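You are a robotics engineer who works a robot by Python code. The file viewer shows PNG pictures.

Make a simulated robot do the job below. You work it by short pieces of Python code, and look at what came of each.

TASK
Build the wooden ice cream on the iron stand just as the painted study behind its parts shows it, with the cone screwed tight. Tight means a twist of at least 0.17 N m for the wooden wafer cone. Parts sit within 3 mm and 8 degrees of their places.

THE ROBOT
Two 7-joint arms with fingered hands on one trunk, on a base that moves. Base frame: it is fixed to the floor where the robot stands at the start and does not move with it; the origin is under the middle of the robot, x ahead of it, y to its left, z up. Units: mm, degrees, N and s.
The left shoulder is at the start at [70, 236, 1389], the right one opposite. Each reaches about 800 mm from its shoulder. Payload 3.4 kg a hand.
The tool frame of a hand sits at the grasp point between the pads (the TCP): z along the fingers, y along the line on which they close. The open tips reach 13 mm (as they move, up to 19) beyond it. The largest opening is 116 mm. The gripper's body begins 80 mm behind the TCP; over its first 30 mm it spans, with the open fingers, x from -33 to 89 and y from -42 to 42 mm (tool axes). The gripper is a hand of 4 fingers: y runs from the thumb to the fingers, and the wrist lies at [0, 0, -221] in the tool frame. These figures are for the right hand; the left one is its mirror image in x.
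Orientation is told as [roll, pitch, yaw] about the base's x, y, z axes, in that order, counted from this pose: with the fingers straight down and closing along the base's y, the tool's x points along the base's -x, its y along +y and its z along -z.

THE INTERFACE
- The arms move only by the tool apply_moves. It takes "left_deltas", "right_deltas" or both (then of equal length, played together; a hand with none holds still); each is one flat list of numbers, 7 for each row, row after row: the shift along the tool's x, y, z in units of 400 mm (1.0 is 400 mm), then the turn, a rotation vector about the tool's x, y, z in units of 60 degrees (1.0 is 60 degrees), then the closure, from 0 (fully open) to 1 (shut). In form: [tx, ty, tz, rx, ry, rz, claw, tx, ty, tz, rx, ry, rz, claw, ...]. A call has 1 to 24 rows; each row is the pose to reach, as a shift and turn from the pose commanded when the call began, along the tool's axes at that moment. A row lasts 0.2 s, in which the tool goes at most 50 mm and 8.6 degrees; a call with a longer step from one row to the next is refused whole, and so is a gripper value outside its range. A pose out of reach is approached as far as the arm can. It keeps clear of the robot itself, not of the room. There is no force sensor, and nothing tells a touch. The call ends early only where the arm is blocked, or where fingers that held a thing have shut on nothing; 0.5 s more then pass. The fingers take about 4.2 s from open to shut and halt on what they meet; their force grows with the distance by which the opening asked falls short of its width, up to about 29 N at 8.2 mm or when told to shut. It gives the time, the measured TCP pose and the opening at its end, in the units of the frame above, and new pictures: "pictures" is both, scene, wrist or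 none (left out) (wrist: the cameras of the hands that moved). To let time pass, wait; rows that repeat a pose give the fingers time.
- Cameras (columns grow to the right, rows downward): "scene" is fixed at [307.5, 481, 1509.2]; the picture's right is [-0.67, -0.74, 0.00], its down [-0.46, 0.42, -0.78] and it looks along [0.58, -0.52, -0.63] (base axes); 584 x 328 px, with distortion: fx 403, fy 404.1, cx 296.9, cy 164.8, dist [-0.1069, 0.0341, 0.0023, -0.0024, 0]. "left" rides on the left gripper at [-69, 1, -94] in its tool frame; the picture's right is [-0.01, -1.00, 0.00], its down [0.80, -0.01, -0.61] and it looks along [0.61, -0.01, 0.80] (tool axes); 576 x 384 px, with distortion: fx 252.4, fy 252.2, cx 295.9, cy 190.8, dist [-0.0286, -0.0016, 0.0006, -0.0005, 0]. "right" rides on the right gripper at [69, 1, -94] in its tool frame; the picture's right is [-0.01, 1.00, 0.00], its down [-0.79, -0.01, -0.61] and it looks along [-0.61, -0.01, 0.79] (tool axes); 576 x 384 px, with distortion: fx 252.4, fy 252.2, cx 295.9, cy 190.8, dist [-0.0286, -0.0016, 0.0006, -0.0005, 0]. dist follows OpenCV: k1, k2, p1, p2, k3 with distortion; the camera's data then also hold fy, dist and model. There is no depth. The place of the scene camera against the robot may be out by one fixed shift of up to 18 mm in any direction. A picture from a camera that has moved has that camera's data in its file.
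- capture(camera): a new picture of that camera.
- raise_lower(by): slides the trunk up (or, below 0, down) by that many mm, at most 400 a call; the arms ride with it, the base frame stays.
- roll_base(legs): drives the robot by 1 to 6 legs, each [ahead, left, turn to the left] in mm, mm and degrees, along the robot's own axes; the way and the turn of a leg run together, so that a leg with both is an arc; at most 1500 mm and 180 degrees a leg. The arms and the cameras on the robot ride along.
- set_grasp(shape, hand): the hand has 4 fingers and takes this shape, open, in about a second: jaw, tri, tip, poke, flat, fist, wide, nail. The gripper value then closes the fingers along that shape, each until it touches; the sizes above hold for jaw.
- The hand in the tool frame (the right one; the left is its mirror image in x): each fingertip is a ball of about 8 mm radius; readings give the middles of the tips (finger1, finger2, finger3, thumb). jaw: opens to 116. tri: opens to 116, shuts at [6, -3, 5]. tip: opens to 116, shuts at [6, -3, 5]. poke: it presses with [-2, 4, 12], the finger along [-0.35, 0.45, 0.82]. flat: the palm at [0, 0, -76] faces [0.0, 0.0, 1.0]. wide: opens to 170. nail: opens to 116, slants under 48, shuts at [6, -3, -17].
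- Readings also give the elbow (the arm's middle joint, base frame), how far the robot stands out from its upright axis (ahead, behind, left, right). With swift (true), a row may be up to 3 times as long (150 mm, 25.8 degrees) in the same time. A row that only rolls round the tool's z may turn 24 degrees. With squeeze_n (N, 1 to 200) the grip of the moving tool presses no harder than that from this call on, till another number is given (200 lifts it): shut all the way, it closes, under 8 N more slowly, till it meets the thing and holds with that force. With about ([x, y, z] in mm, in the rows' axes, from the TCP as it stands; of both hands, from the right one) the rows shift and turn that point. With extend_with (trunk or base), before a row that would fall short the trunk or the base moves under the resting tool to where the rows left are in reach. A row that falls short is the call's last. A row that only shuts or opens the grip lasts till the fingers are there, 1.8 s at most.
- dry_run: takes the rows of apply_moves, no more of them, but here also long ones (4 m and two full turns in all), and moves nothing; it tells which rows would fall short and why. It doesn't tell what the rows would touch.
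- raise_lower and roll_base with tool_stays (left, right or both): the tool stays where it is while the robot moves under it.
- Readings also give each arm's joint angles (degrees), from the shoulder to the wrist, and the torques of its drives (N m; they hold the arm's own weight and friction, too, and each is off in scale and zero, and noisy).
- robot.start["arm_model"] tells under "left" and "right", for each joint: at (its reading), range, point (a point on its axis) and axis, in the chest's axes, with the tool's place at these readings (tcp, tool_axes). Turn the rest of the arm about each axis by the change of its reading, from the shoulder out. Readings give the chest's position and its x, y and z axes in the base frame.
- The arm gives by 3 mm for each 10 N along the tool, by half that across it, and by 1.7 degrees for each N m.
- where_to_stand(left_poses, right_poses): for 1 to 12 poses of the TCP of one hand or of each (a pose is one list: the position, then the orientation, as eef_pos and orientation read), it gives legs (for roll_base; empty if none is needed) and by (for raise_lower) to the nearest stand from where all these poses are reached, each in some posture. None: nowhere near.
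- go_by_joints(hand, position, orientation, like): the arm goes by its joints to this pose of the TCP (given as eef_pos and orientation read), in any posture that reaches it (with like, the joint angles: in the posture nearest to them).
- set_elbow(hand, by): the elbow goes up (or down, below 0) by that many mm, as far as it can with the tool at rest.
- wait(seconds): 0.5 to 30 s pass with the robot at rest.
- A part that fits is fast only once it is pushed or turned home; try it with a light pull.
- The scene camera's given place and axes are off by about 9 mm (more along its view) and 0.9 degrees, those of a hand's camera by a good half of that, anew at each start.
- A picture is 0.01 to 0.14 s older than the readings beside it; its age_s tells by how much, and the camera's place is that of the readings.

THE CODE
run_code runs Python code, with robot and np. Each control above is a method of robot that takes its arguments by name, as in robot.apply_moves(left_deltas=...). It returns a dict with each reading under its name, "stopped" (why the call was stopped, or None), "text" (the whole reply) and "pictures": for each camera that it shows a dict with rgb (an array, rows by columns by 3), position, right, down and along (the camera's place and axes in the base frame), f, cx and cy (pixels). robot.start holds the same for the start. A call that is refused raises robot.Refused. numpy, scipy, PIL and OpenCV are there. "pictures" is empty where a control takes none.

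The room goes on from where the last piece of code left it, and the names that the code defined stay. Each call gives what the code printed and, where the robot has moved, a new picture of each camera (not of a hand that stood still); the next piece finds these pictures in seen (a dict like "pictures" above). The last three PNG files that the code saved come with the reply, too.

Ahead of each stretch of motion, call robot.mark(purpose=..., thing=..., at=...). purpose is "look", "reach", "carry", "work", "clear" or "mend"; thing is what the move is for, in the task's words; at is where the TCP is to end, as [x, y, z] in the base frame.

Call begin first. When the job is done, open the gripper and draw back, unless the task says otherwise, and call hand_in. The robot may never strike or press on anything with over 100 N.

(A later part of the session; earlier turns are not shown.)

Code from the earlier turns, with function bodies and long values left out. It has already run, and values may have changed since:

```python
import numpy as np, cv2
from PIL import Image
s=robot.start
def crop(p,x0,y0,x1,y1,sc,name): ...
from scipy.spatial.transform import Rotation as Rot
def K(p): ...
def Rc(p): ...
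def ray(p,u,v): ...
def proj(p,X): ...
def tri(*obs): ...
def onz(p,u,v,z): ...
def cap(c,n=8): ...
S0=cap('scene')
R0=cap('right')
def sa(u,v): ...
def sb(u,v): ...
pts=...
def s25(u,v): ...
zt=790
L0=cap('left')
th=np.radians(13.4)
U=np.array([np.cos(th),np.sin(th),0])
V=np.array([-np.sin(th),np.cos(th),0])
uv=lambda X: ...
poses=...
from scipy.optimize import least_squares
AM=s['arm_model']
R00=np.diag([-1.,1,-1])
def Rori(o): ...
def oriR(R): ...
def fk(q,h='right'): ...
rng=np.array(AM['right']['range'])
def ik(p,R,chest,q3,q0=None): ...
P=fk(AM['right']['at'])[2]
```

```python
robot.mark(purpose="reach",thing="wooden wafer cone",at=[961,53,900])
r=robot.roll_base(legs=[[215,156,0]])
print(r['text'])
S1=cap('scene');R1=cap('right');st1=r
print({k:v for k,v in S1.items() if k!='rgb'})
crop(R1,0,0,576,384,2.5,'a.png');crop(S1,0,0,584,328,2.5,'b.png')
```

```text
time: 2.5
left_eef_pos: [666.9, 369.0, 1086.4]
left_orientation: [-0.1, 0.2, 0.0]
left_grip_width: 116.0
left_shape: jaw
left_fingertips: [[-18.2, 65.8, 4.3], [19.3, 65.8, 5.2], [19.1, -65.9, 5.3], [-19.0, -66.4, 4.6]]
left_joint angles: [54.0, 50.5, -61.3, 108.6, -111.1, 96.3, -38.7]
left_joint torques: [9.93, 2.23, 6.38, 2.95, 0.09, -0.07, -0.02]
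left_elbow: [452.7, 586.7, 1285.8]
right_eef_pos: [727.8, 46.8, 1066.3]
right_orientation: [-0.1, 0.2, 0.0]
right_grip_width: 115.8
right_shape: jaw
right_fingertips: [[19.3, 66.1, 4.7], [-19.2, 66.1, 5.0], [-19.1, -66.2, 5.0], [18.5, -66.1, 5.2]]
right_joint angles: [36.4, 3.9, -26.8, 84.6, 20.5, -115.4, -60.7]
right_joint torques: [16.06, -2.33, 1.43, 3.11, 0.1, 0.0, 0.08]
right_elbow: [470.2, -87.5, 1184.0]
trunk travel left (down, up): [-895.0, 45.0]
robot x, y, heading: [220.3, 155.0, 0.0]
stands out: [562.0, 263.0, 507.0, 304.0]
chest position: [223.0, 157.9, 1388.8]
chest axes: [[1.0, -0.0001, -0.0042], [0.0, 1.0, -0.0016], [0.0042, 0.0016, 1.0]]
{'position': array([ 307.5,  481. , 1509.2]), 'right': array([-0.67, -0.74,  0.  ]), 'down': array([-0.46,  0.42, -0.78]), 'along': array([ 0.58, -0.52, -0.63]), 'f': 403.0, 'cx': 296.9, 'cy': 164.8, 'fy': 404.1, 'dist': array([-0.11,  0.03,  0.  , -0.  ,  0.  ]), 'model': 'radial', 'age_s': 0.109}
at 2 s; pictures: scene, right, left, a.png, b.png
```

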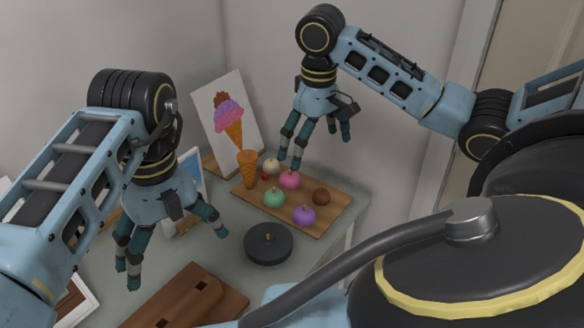

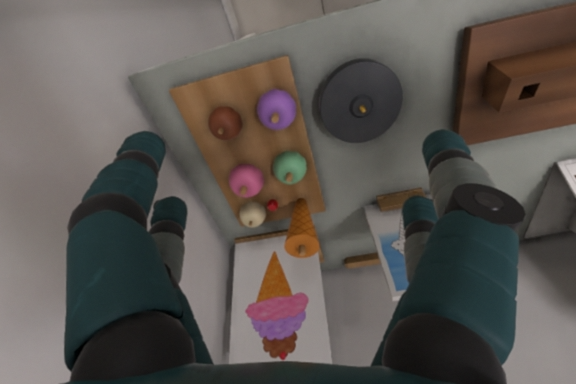

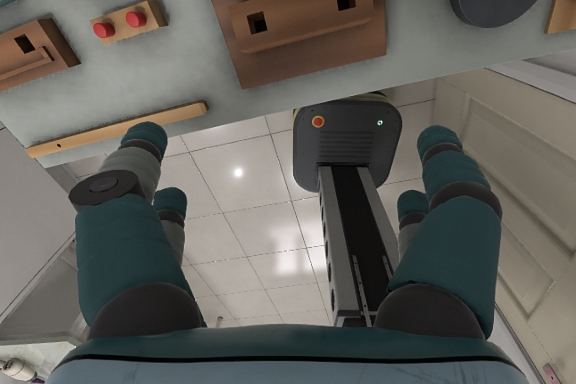

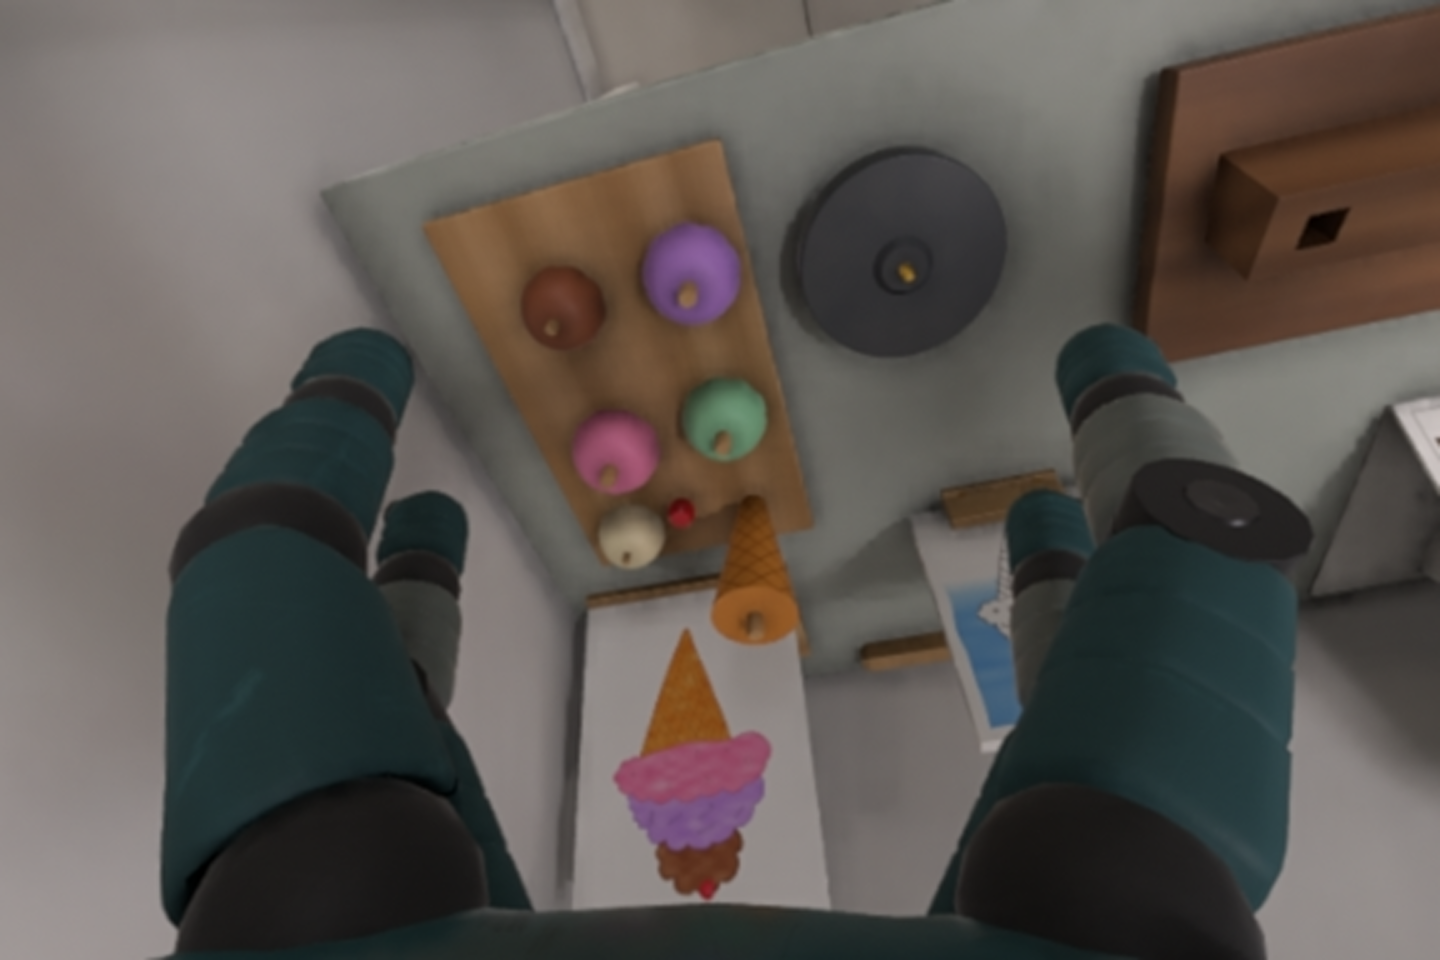

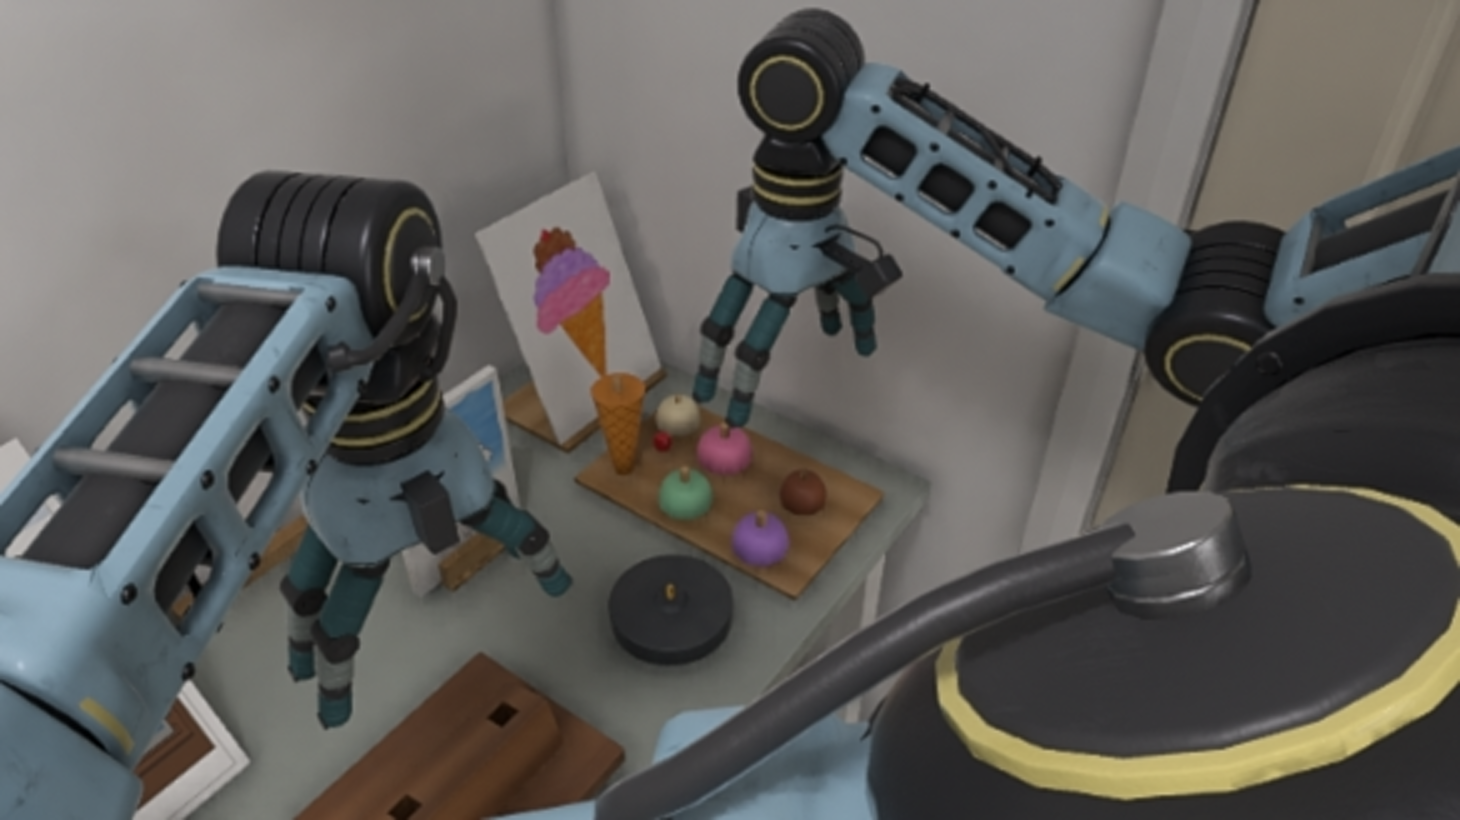

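```python
L1=cap('left')
def planeof(p,a,b):
    o,d1=ray(p,*a);_,d2=ray(p,*b);n=np.cross(d1,d2);return o,n/np.linalg.norm(n)
def hit(p,q,pl):
    o,d=ray(p,*q);return o+d*((pl[0]-o)@pl[1])/(d@pl[1])
pl=planeof(R1,s25(1393,408),s25(1440,492))
print('sheet',hit(S0,s25(247,762),pl),hit(S0,s25(15,440),pl), onz(S0,*s25(165,819),790))
print('easel top',tri((S0,*s25(492,368)),(R1,*s25(982,750))))
pl=planeof(R1,s25(797,630),s25(830,900))
print('study',hit(S0,s25(562,440),pl),hit(S0,s25(477,235),pl))
p1={'purple':(691,274),'green':(724,419),'pink':(615,451),'brown':(563,307),'van':(631,535),'cherry':(681,513),'conetop':(755,614),'conepeg':(756,634),'purplepeg':(687,298),'pinkpeg':(608,478),'greenpeg':(723,444),'b1':(721,141),'b2':(813,526)}
for k,c in p1.items():
    a,b=pts[k];print(k,*tri((R0,*sb(*b)),(R1,*s25(*c))),*tri((S0,*sa(*a)),(R1,*s25(*c))))
print('stud',tri((S0,*sa(441,872)),(R1,*s25(909,276))))
crop(R1,190,50,410,270,6,'a.png');crop(R1,230,240,330,370,8,'b.png')
```

```text
sheet [881.13 483.69 819.8 ] [1026.39  514.03 1074.88] [899.12 553.94 790.  ]
easel top (array([977.26, 169.83, 986.96]), [3.8, 3.8])
study [1030.55   82.61  826.04] [1108.62   99.1  1042.98]
purple [778.21  17.37 817.83] [0.4, 0.4] [782.98  20.55 822.08] [6.5, 6.5]
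green [871.64  33.07 818.19] [0.4, 0.4] [878.81  34.67 819.21] [6.7, 6.7]
pink [896.43 -39.87 817.3 ] [0.4, 0.4] [902.34 -38.13 820.5 ] [6.8, 6.8]
brown [797.53 -57.62 815.75] [0.1, 0.1] [798.23 -50.61 827.78] [6.4, 6.4]
van [971.09 -37.93 817.89] [0.1, 0.1] [981.32 -38.58 816.71] [6.8, 6.8]
cherry [951.53   0.35 815.68] [0.7, 0.7] [960.25   0.14 815.39] [6.0, 6.0]
conetop [950.83  51.89 910.08] [0.6, 0.6] [959.04  51.25 911.28] [5.8, 5.8]
conepeg [955.21  52.07 921.82] [0.2, 0.2] [960.5   51.45 925.39] [5.9, 5.9]
purplepeg [780.59  16.77 848.09] [0.1, 0.1] [782.72  20.61 857.49] [6.2, 6.2]
pinkpeg [896.72 -39.94 847.6 ] [0.5, 0.5] [900.61 -37.16 853.46] [7.2, 7.2]
greenpeg [869.65  32.34 851.16] [0.9, 0.9] [875.75  35.01 854.08] [7.6, 7.6]
b1 [715.14  34.85 800.6 ] [0.1, 0.1] [718.19  38.59 811.78] [5.8, 5.8]
b2 [974.6   96.43 805.28] [0.2, 0.2] [981.58  97.58 807.09] [6.6, 6.6]
stud (array([777.26, 133.19, 844.94]), [6.6, 6.6])
at 2 s; pictures: a.png, b.png
```

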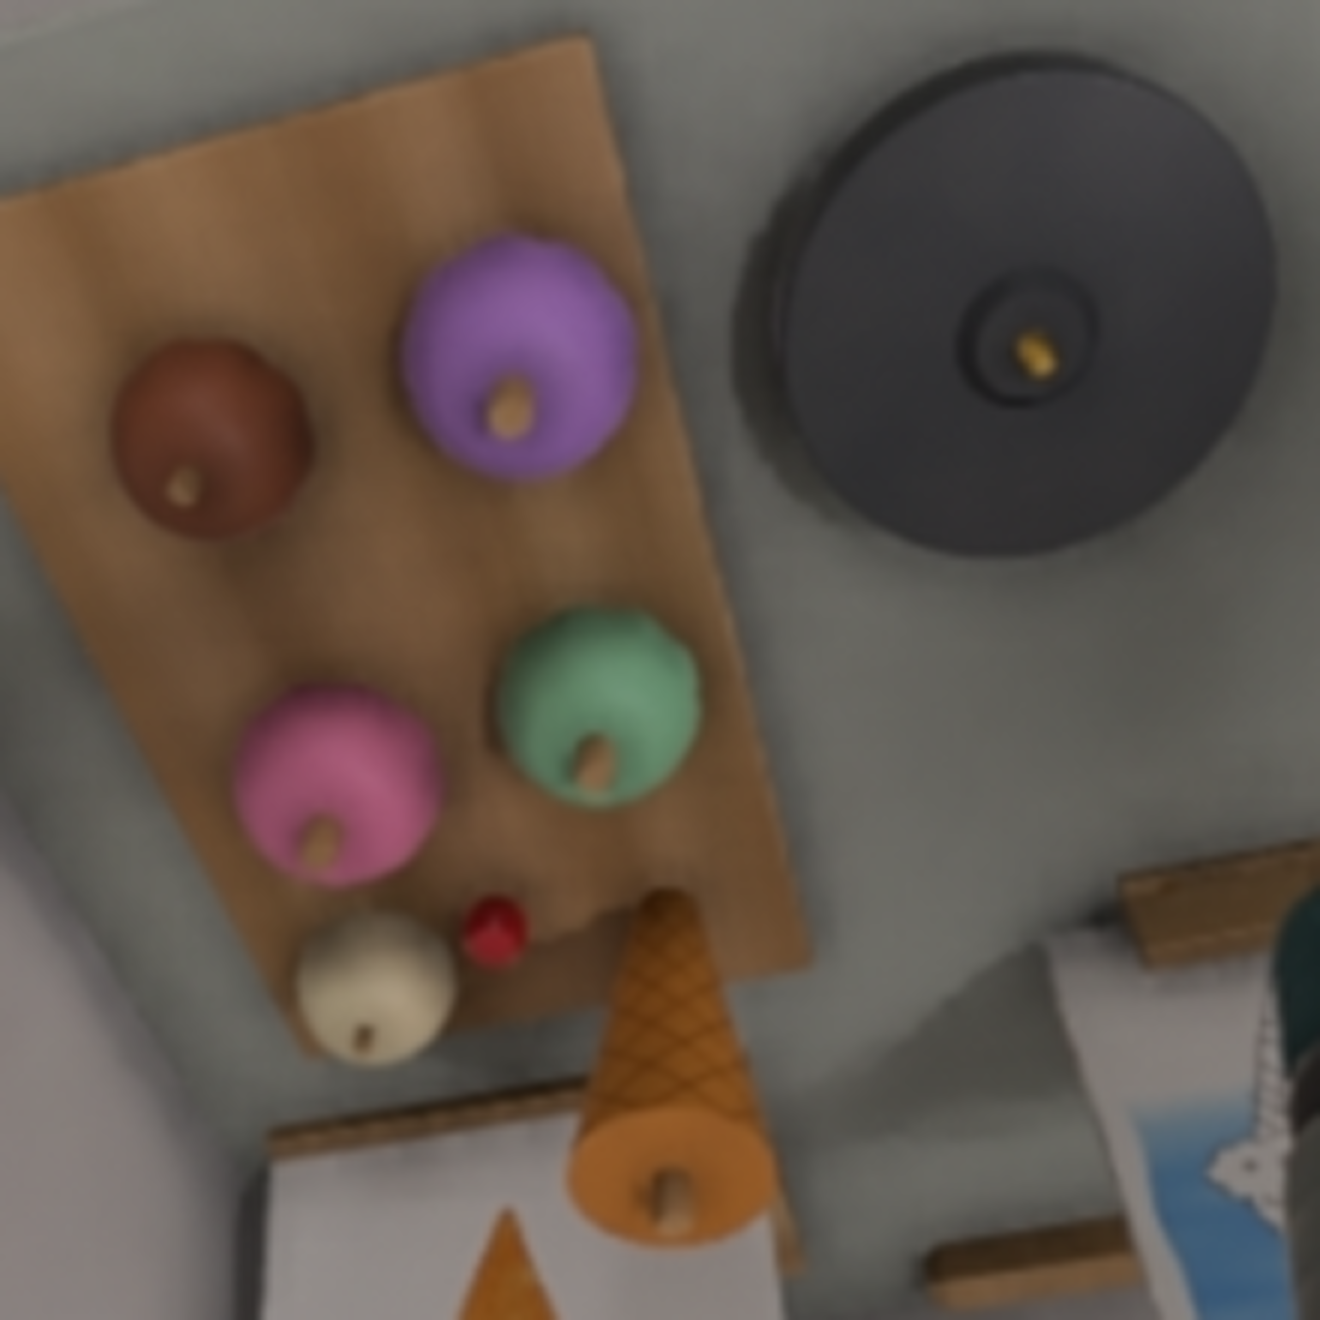

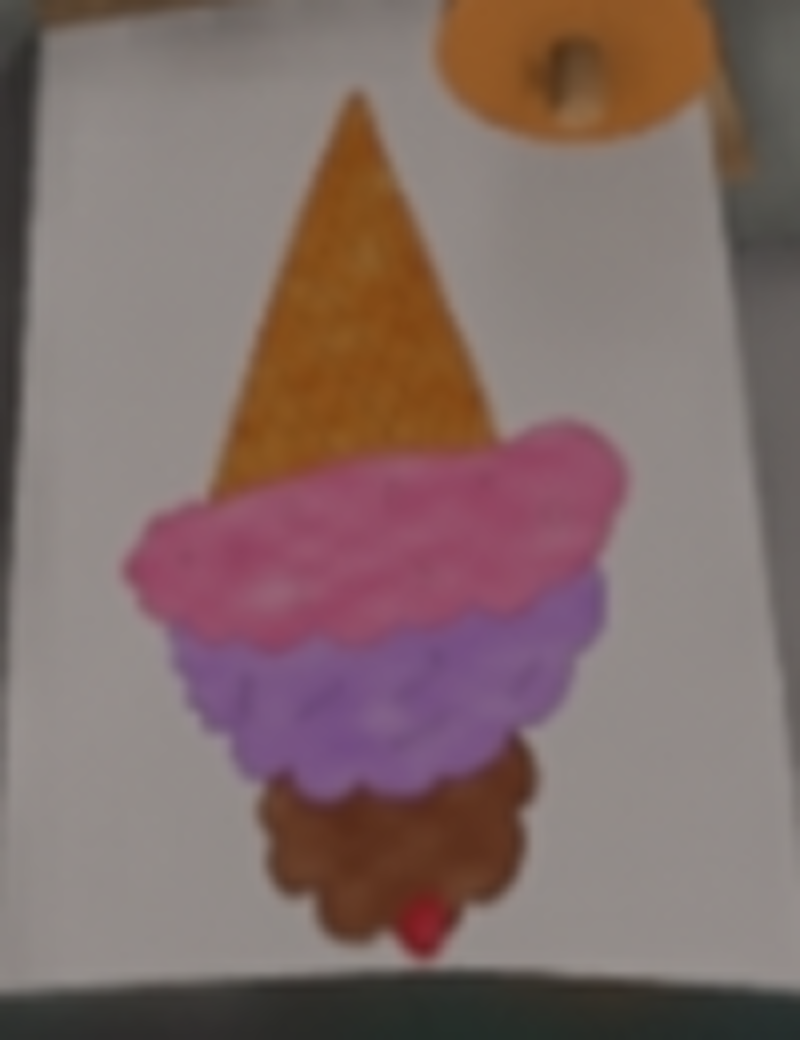

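```python
r=robot.roll_base(legs=[[245,178,0]])
print(r['text'])
R2=cap('right');L2=cap('left');st2=r
crop(R2,0,0,576,384,2.5,'a.png')
```

```text
time: 4.7
left_eef_pos: [903.7, 548.3, 1088.2]
left_orientation: [-0.1, -0.1, 0.2]
left_grip_width: 116.0
left_shape: jaw
left_fingertips: [[-18.2, 65.8, 4.3], [19.3, 65.8, 5.2], [19.1, -65.9, 5.3], [-19.0, -66.4, 4.6]]
left_joint angles: [53.9, 50.6, -61.3, 108.9, -111.1, 96.4, -38.6]
left_joint torques: [10.86, 2.01, 6.28, 3.03, 0.09, -0.15, -0.07]
left_elbow: [693.8, 770.7, 1283.1]
right_eef_pos: [967.7, 225.2, 1066.9]
right_orientation: [0.0, 0.2, 0.3]
right_grip_width: 115.8
right_shape: jaw
right_fingertips: [[19.3, 66.1, 4.7], [-19.2, 66.1, 5.0], [-19.1, -66.2, 5.0], [18.5, -66.1, 5.2]]
right_joint angles: [36.3, 4.0, -26.8, 85.0, 20.5, -115.5, -60.7]
right_joint torques: [17.14, -2.88, 1.26, 2.9, 0.15, 0.04, -0.03]
right_elbow: [712.2, 96.6, 1183.3]
trunk travel left (down, up): [-895.0, 45.0]
robot x, y, heading: [458.7, 336.3, 0.4]
stands out: [557.0, 263.0, 505.0, 307.0]
chest position: [460.9, 334.0, 1388.3]
chest axes: [[1.0, 0.0037, -0.0011], [-0.0037, 1.0, 0.0007], [0.0011, -0.0006, 1.0]]
at 5 s; pictures: scene, right, left, a.png
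```

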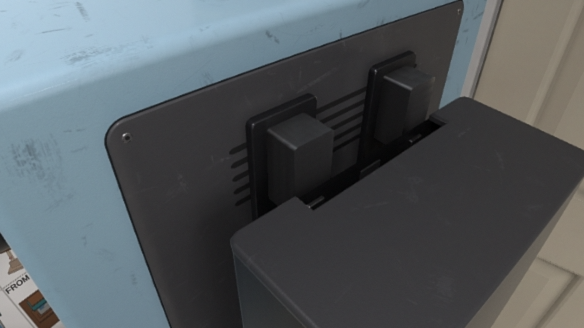

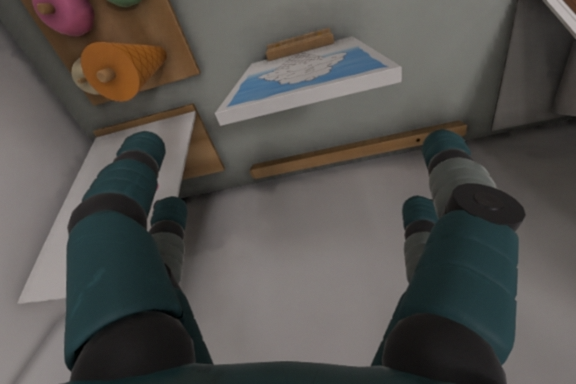

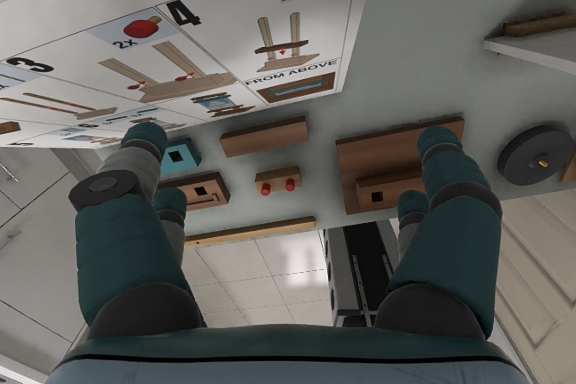

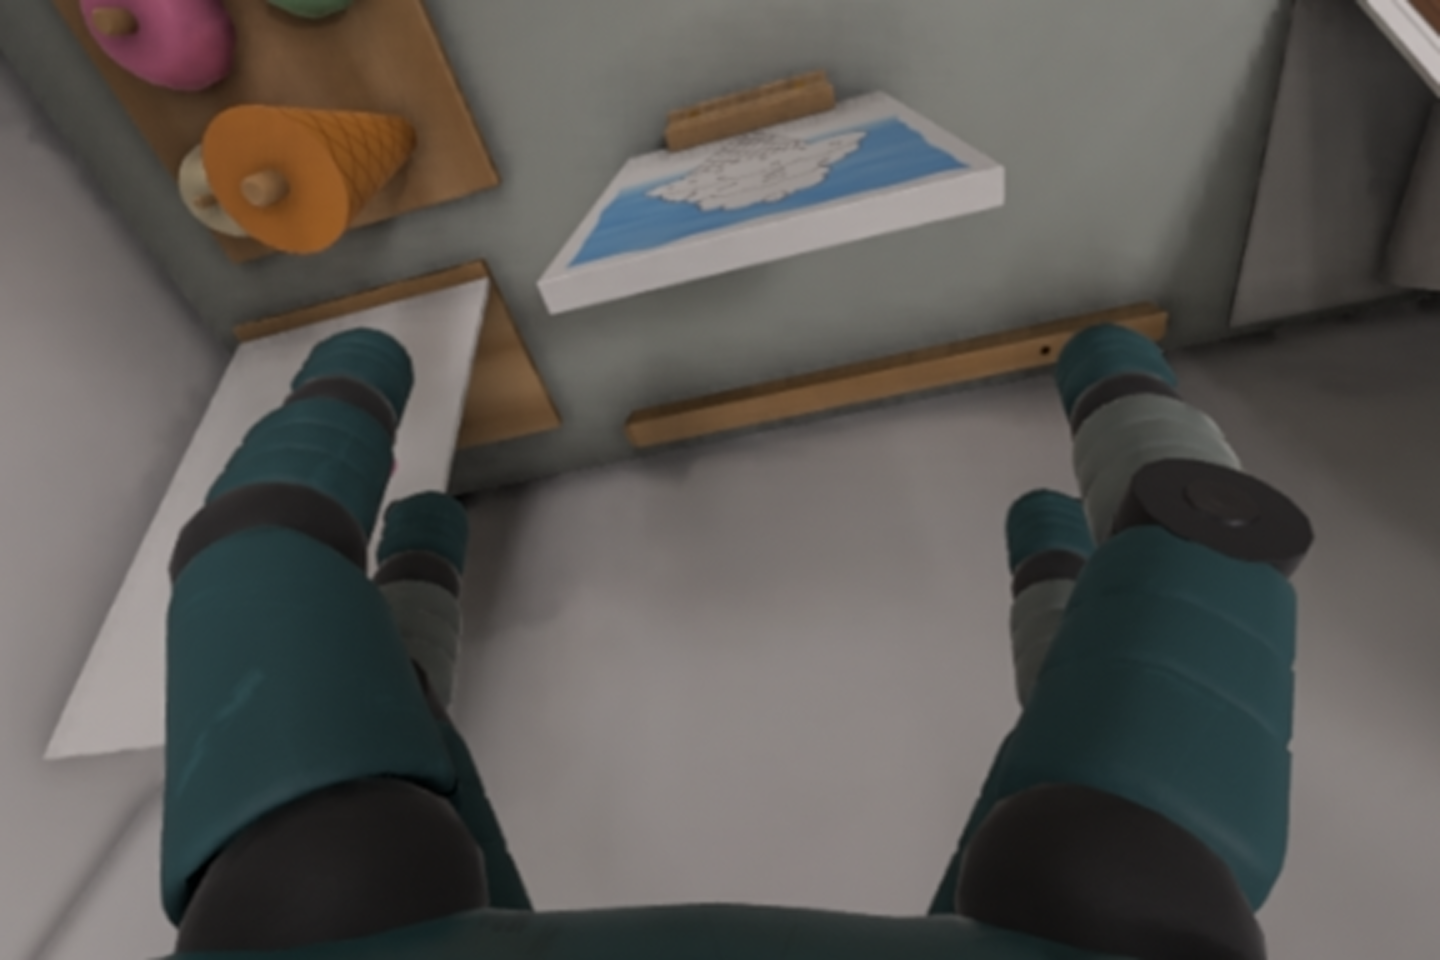

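```python
print(tri((R0,*sb(541,733)),(R1,*s25(755,614)),(R2,*s25(277,179))),tri((R1,*s25(755,614)),(R2,*s25(277,179))))
print('b2',tri((R1,*s25(813,526)),(R2,*s25(498,183))),'easel',tri((R1,*s25(982,750)),(R2,*s25(550,314))))
print('corner',onz(R1,*s25(322,190),797),uv(onz(R1,*s25(322,190),797)))
cmd={'p':np.array(st2['right_eef_pos'],float),'yaw':0.3,'tilt':np.zeros(2),'c':0.0}
last=st2;LOG=[]
def Rcmd(yaw,tilt): return Rot.from_rotvec(np.radians([tilt[0],tilt[1],0])).as_matrix()@Rori([0,0,yaw])
def rows_for(P,Y,C,T=None):
    R=Rcmd(cmd['yaw'],cmd['tilt']);out=[]
    for i,(p,y,c) in enumerate(zip(P,Y,C)):
        t=cmd['tilt'] if T is None else T[i]
        rv=Rot.from_matrix(R.T@Rcmd(y,t)).as_rotvec()
        if abs(y-cmd['yaw'])>170: rv=np.array([0,0,-np.radians(y-cmd['yaw'])])
        out+=list(R.T@(np.array(p)-cmd['p'])/400)+list(np.degrees(rv)/60)+[float(c)]
    return [float(x) for x in out]
def plan(ctrl,yaw=None,c=None,tilt=None,v=35,w=8,n=None):
    from scipy.special import comb
    ctrl=np.array([cmd['p']]+[np.array(q,float) for q in ctrl]);m=len(ctrl)-1
    yaw=cmd['yaw'] if yaw is None else yaw;c=cmd['c'] if c is None else c;tilt=cmd['tilt'] if tilt is None else np.array(tilt,float)
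    t=np.linspace(0,1,400);B=sum(comb(m,i)*(t**i*(1-t)**(m-i))[:,None]*ctrl[i] for i in range(m+1))
    sl=np.r_[0,np.cumsum(np.linalg.norm(np.diff(B,axis=0),axis=1))]+t*1e-9
    for N in ([n] if n else range(1,25)):
        x=(np.arange(N)+.5)/N;vel=np.minimum(1,np.minimum(x,1-x)/0.25+0.15);e=np.cumsum(vel)/vel.sum();mx=vel.max()/vel.sum()
        if mx*sl[-1]<=v and mx*abs(yaw-cmd['yaw'])<=w:break
    P=np.array([np.interp(e*sl[-1],sl,B[:,k]) for k in range(3)]).T
    return P,cmd['yaw']+e*(yaw-cmd['yaw']),np.clip(cmd['c']+e*(c-cmd['c']),0,1),cmd['tilt']+e[:,None]*(tilt-cmd['tilt'])
def show(r):
    print('t',r['time'],'stopped',r['stopped'],'| pos',r['right_eef_pos'],r['right_orientation'],'cmd',cmd['p'],round(cmd['yaw'],1),'w',r['right_grip_width'])
    print('  q',r['right_joint angles'],'tau',r['right_joint torques'],'elbow v',round(uv(np.array(r['right_elbow']))[1]),'chest',r['chest position'])
    print('  tips',r['right_fingertips'])
def run(pl,quiet=False,**kw):
    global last
    P,Y,C,T=pl
    r=robot.apply_moves(right_deltas=rows_for(P,Y,C,T),**kw)
    cmd.update(p=np.array(P[-1],float),yaw=float(Y[-1]),c=float(C[-1]))
    if T is not None: cmd['tilt']=np.array(T[-1])
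    last=r;LOG.append((dict(cmd),r))
    if not quiet or r['stopped']: show(r)
    extra=[l for l in r['text'].split('\n') if not l.startswith(('time','left_','right_','trunk','robot x','stands','chest'))]
    if extra: print('  NOTE',extra)
    return r
def dry(pl): print(robot.dry_run(right_deltas=rows_for(*pl))['text'])
pl=plan([[955,70,1066],[951,53,975]],yaw=30,c=0.15);print(len(pl[0]));dry(pl)
```

```text
(array([947.82,  51.84, 911.42]), [0.5, 1.5, 1.4]) (array([947.43,  52.33, 912.28]), [1.3, 1.3])
b2 (array([972.78,  97.26, 806.  ]), [1.1, 1.1]) easel (array([971.02, 169.43, 985.78]), [0.5, 0.5])
corner [ 735.69 -184.32  797.  ] [ 672.95 -349.8   797.  ]
8
every row is in reach
right fingertips at the last pose, as now bent (base frame): [[902.0, 101.0, 970.0], [935.0, 120.0, 970.0], [1001.0, 5.0, 970.0], [968.0, -14.0, 970.0]]
at 5 s; pictures: scene
```

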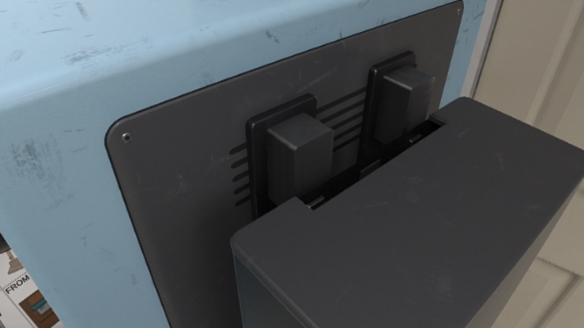

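```python
robot.mark(purpose="reach",thing="wooden wafer cone",at=[948,52,903])
r=run(plan([[952,66,1066],[948,52,975]],yaw=30,c=0.15))
R3=cap('right');st3=r
crop(R3,0,0,576,384,2.5,'a.png')
```

```text
t 7.6 stopped None | pos [948.1, 53.1, 976.2] [-0.1, 0.1, 30.0] cmd [948.  52. 975.] 30.0 w 99.9
  q [26.4, 35.0, -29.7, 87.2, 41.9, -95.4, -97.4] tau [13.7, 3.69, 3.07, 2.29, 0.21, -0.02, 0.06] elbow v -199 chest [463.1, 335.4, 1389.0]
  tips [[18.6, 56.9, 5.3], [-19.4, 56.2, 4.7], [-18.3, -56.2, 5.0], [19.0, -57.4, 4.5]]
  NOTE ["right joints allow a turn about the tool's z of: [260.0, -80.0]"]
at 8 s; pictures: scene, right, a.png
```

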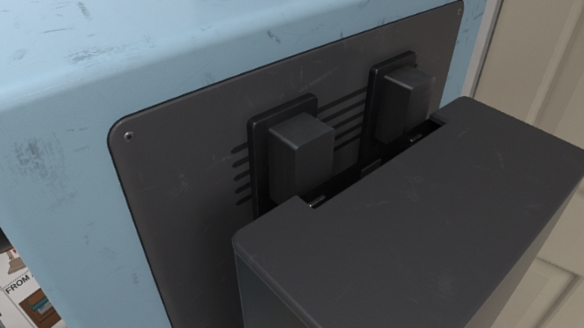

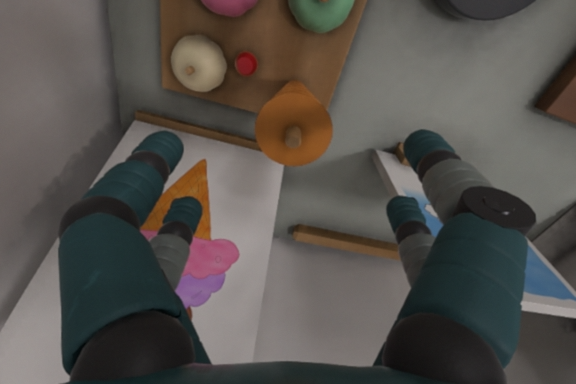

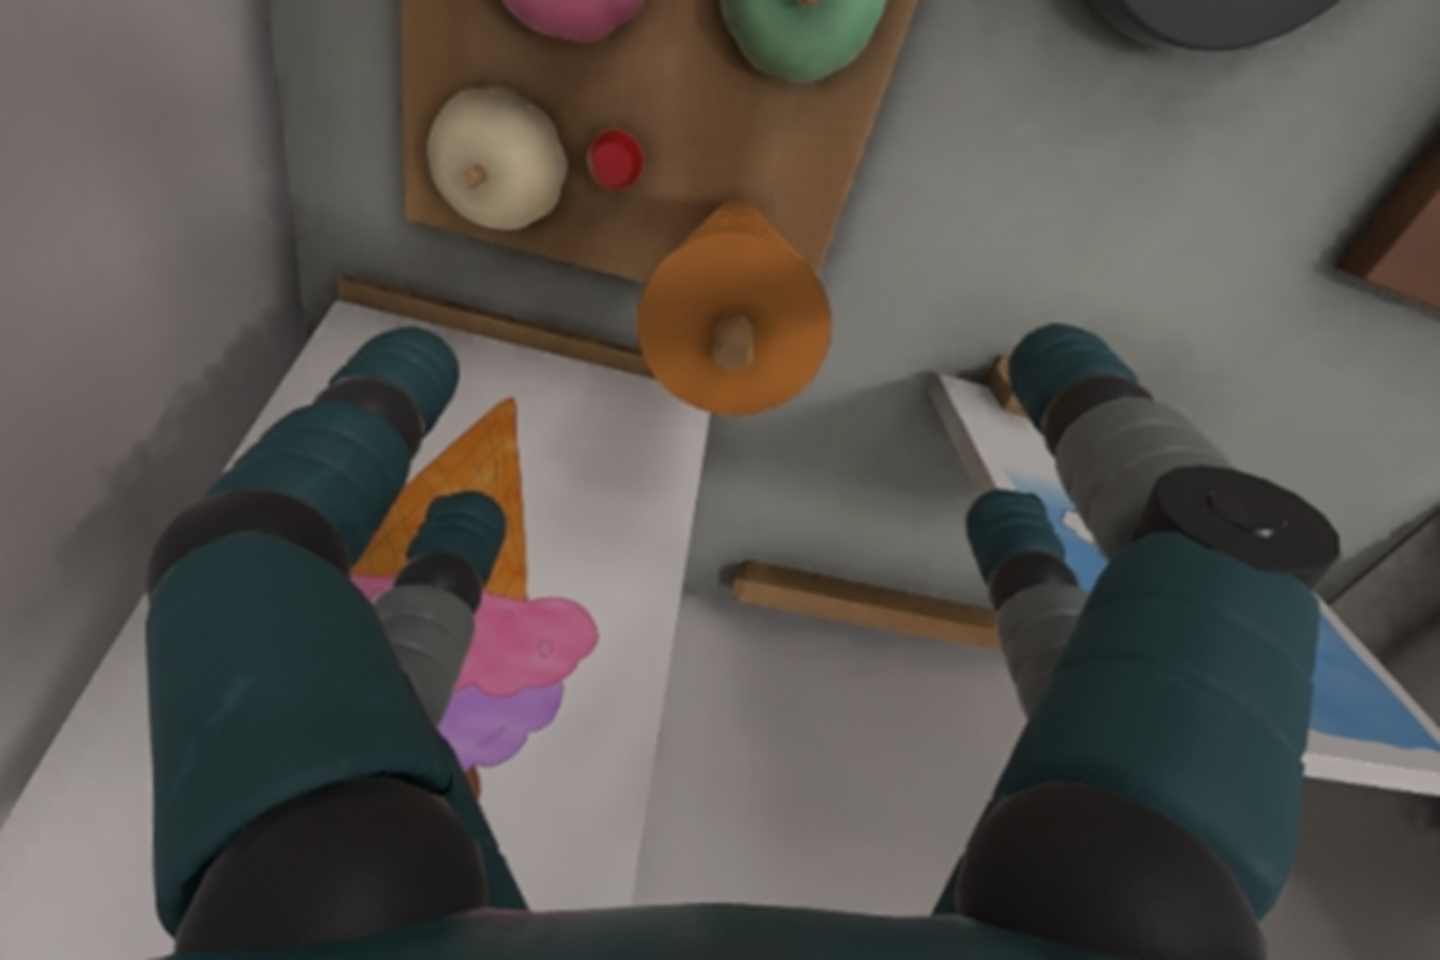

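```python
from scipy.ndimage import map_coordinates, gaussian_filter1d
def toolpose(r,h='right'): return np.array(r[h+'_eef_pos'],float),Rori(r[h+'_orientation'])
for p,r in ((R0,s),(R1,st1),(R2,st2),(R3,st3)):
    t,R=toolpose(r);print(R.T@(p['position']-t),(R.T@Rc(p)).T.round(4).tolist())
def overlay(p,curves,box,sc,name,pts=(),gain=1):
    x0,y0,x1,y1=box
    im=cv2.resize(np.clip(p['rgb'][y0:y1,x0:x1]*float(gain),0,255).astype(np.uint8),None,fx=sc,fy=sc,interpolation=cv2.INTER_CUBIC)
    for c in curves:
        for q in c: cv2.circle(im,(int(round((q[0]-x0+.5)*sc-.5)),int(round((q[1]-y0+.5)*sc-.5))),1,(0,255,255),-1)
    for c in pts:
        for q in c: cv2.circle(im,(int(round((q[0]-x0+.5)*sc-.5)),int(round((q[1]-y0+.5)*sc-.5))),2,(255,255,0),-1)
    if name: Image.fromarray(im).save(name)
    return im
def sph(p,c,r,n=60):
    d=c-p['position'];L=np.linalg.norm(d);d=d/L;a=np.cross(d,p['down']);a/=np.linalg.norm(a);b=np.cross(d,a)
    t=np.linspace(0,2*np.pi,n,endpoint=False)[:,None]
    return proj(p,c-d*r*r/L+r*np.sqrt(1-r*r/L/L)*(np.cos(t)*a+np.sin(t)*b))
def circ(c,r,n=90,ax=(0,0,1)):
    ax=np.array(ax,float);ax/=np.linalg.norm(ax);a=np.cross([0,1,0],ax);a/=np.linalg.norm(a);b=np.cross(ax,a)
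    t=np.linspace(0,2*np.pi,n,endpoint=False)[:,None];return np.array(c)+r*(np.cos(t)*a+np.sin(t)*b)
t,R=toolpose(st3)
overlay(R3,[sph(R3,t+R@np.array(f),8) for f in st3['right_fingertips']]+[proj(R3,circ([948,52,911],26))],(120,20,480,260),4,'a.png',gain=1.4)
```

```text
[ 69.86   1.14 -93.68] [[-0.0082, 1.0, -0.0004], [-0.7957, -0.0067, -0.6056], [-0.6056, -0.0047, 0.7958]]
[ 68.13  -0.27 -94.66] [[-0.01, 0.9999, 0.002], [-0.796, -0.0068, -0.6053], [-0.6052, -0.0077, 0.796]]
[ 70.63   1.37 -95.15] [[-0.0104, 0.9999, -0.0008], [-0.7938, -0.0088, -0.6081], [-0.6081, -0.0057, 0.7938]]
[ 69.94   0.98 -94.68] [[-0.0105, 0.9999, -0.0018], [-0.7942, -0.0094, -0.6076], [-0.6076, -0.0049, 0.7943]]
at 8 s; pictures: a.png
```

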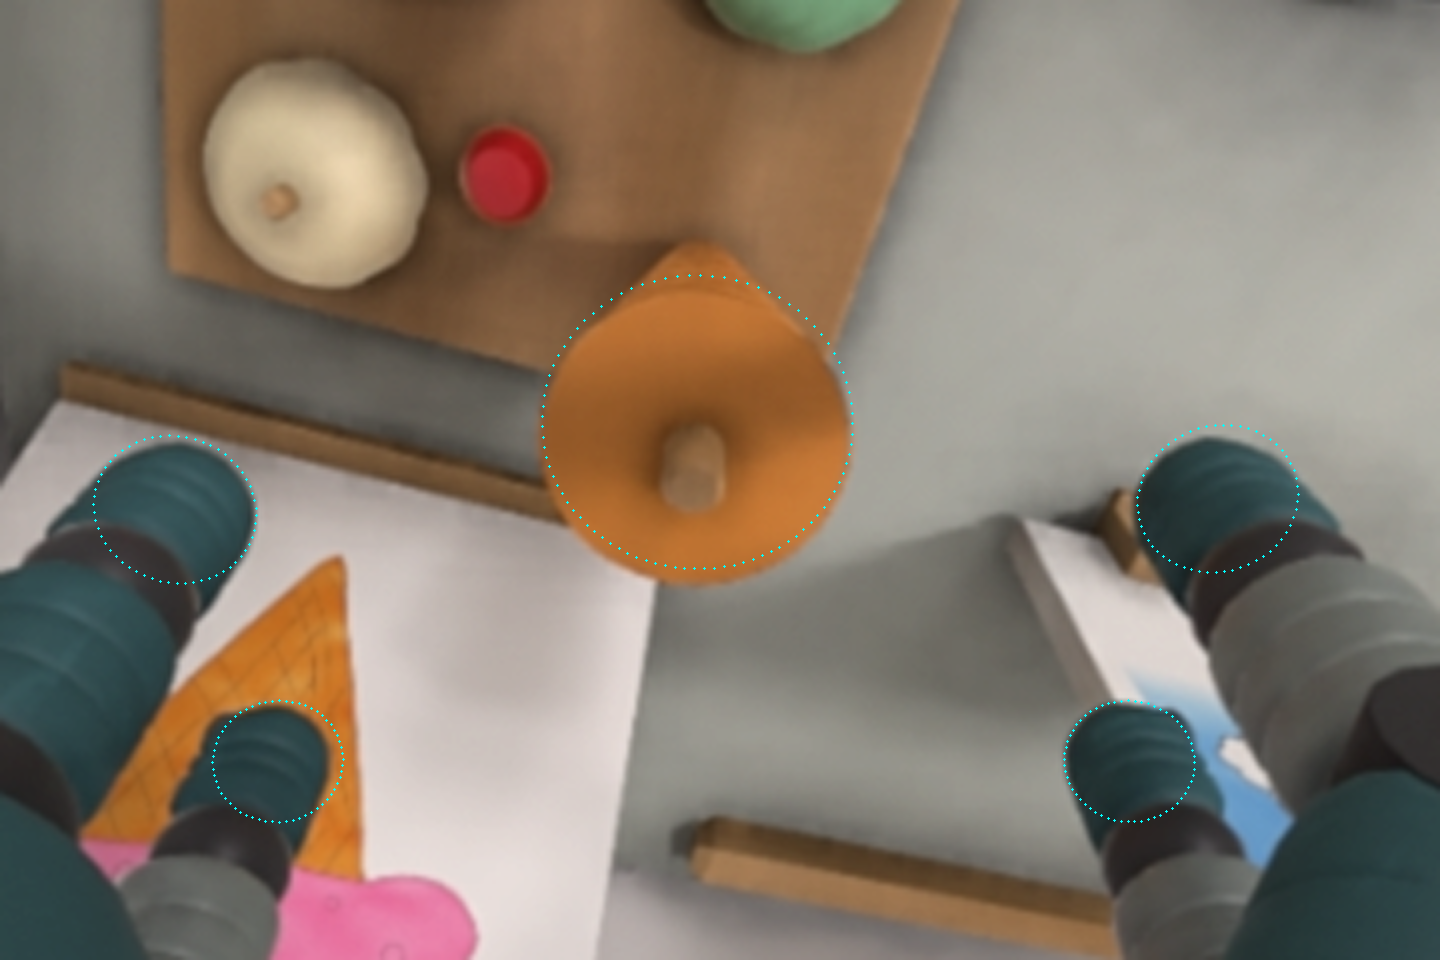

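```python
def edges(p,curve,k=5,closed=True,thr=4,chan=None):
    im=p['rgb'].astype(float) if chan is None else chan(p['rgb'].astype(float))[...,None]
    T=(np.roll(curve,-1,0)-np.roll(curve,1,0)) if closed else np.gradient(curve,axis=0)
    N=np.c_[T[:,1],-T[:,0]];N/=np.linalg.norm(N,axis=1)[:,None]
    ss=np.arange(-k-1.5,k+1.51,0.1);out=[]
    for q,n in zip(curve,N):
        Q=q+ss[:,None]*n
        if Q.min()<1 or Q[:,0].max()>im.shape[1]-2 or Q[:,1].max()>im.shape[0]-2: out.append([np.nan]*2);continue
        pr=np.array([map_coordinates(im[...,c],[Q[:,1],Q[:,0]],order=1) for c in range(im.shape[2])])
        g=np.linalg.norm(gaussian_filter1d(pr,6,axis=1,order=1,mode='nearest'),axis=0)*10
        i=15+np.argmax(g[15:-15])
        out.append(Q[i] if g[i]>thr and 15<i<len(ss)-16 else [np.nan]*2)
    return np.array(out)
def ok(e): return e[~np.isnan(e[:,0])]
def nrm(p,q):
    n=cv2.undistortPoints(np.array(q,float).reshape(-1,1,2),K(p),np.array(p['dist'],float))[:,0];return np.c_[n,np.ones(len(n))]
VW={'0':R0,'1':R1,'2':R2,'3':R3}
PT={'b1':{'0':sb(541,108),'1':(190+590.5/6-.5,50+35.5/6-.5)},
 'b2':{'0':sb(568,542),'1':(190+813.5/6-.5,50+964.5/6-.5),'2':s25(498,183)},
 'b4':{'1':(190+306.5/6-.5,50+1058.5/6-.5),'2':s25(237,262),'3':s25(406,218)},
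 'tip':{'0':sb(358,683),'1':(230+357.5/8-.5,240+86.5/8-.5),'3':s25(513,396)},
 'studyR':{'1':s25(587,608),'2':s25(240,343),'3':s25(336,301)},
 'easelT':{'1':s25(982,750),'2':s25(550,314)},
 'easelB':{'1':s25(913,516),'2':s25(632,158),'3':s25(938,374)},
 'post':{'1':s25(867,671),'2':s25(636,447),'3':s25(737,599)},
 'vanpeg':{'1':(190+363.5/6-.5,50+1047.5/6-.5),'3':s25(474,176)},
 'conepeg':{'1':(230+578.5/8-.5,240+108.5/8-.5),'2':s25(257,190),'3':s25(732,352)},
 'pinkpeg':{'1':(190+318.5/6-.5,50+853.5/6-.5),'2':s25(106,19)},
}
CI={'cone':{'x':[949,52.5,911,26],'e':{}},'stand':{'x':[775,130,820,55],'e':{}}}
for v,c in (('0',[950.8,51.9,910]),('1',[950,52,910]),('2',[947,52,911]),('3',[950.5,53,911])):
    CI['cone']['e'][v]=ok(edges(VW[v],proj(VW[v],circ(c,26)),k=2))
c=onz(R1,*s25(904,256),820);print(c);CI['stand']['x'][:2]=c[:2]
CI['stand']['e']['1']=ok(edges(R1,proj(R1,circ(c,55)),k=3))
ims=[overlay(VW[v],[],b,6,None,pts=[CI['cone']['e'][v]]) for v,b in (('0',(330,260,430,360)),('1',(250,190,350,290)),('2',(60,20,160,120)),('3',(245,75,345,175)))]
ims+=[overlay(R1,[],(310,50,410,150),6,None,pts=[CI['stand']['e']['1']]),overlay(L2,[proj(L2,circ(c,55))],(476,105,576,205),6,None)]
Image.fromarray(np.vstack([np.hstack(ims[:3]),np.hstack(ims[3:])])).save('a.png')
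for v in VW.values(): print(Rot.from_matrix(Rc(v)@Rc(R0).T).as_euler('xyz',degrees=True))
```

```text
[768.68 132.22 820.  ]
[0. 0. 0.]
[-0.14  0.12 -0.11]
[ 0.13 -0.08  0.17]
[ 0.08 -0.14 29.87]
at 8 s; pictures: a.png
```

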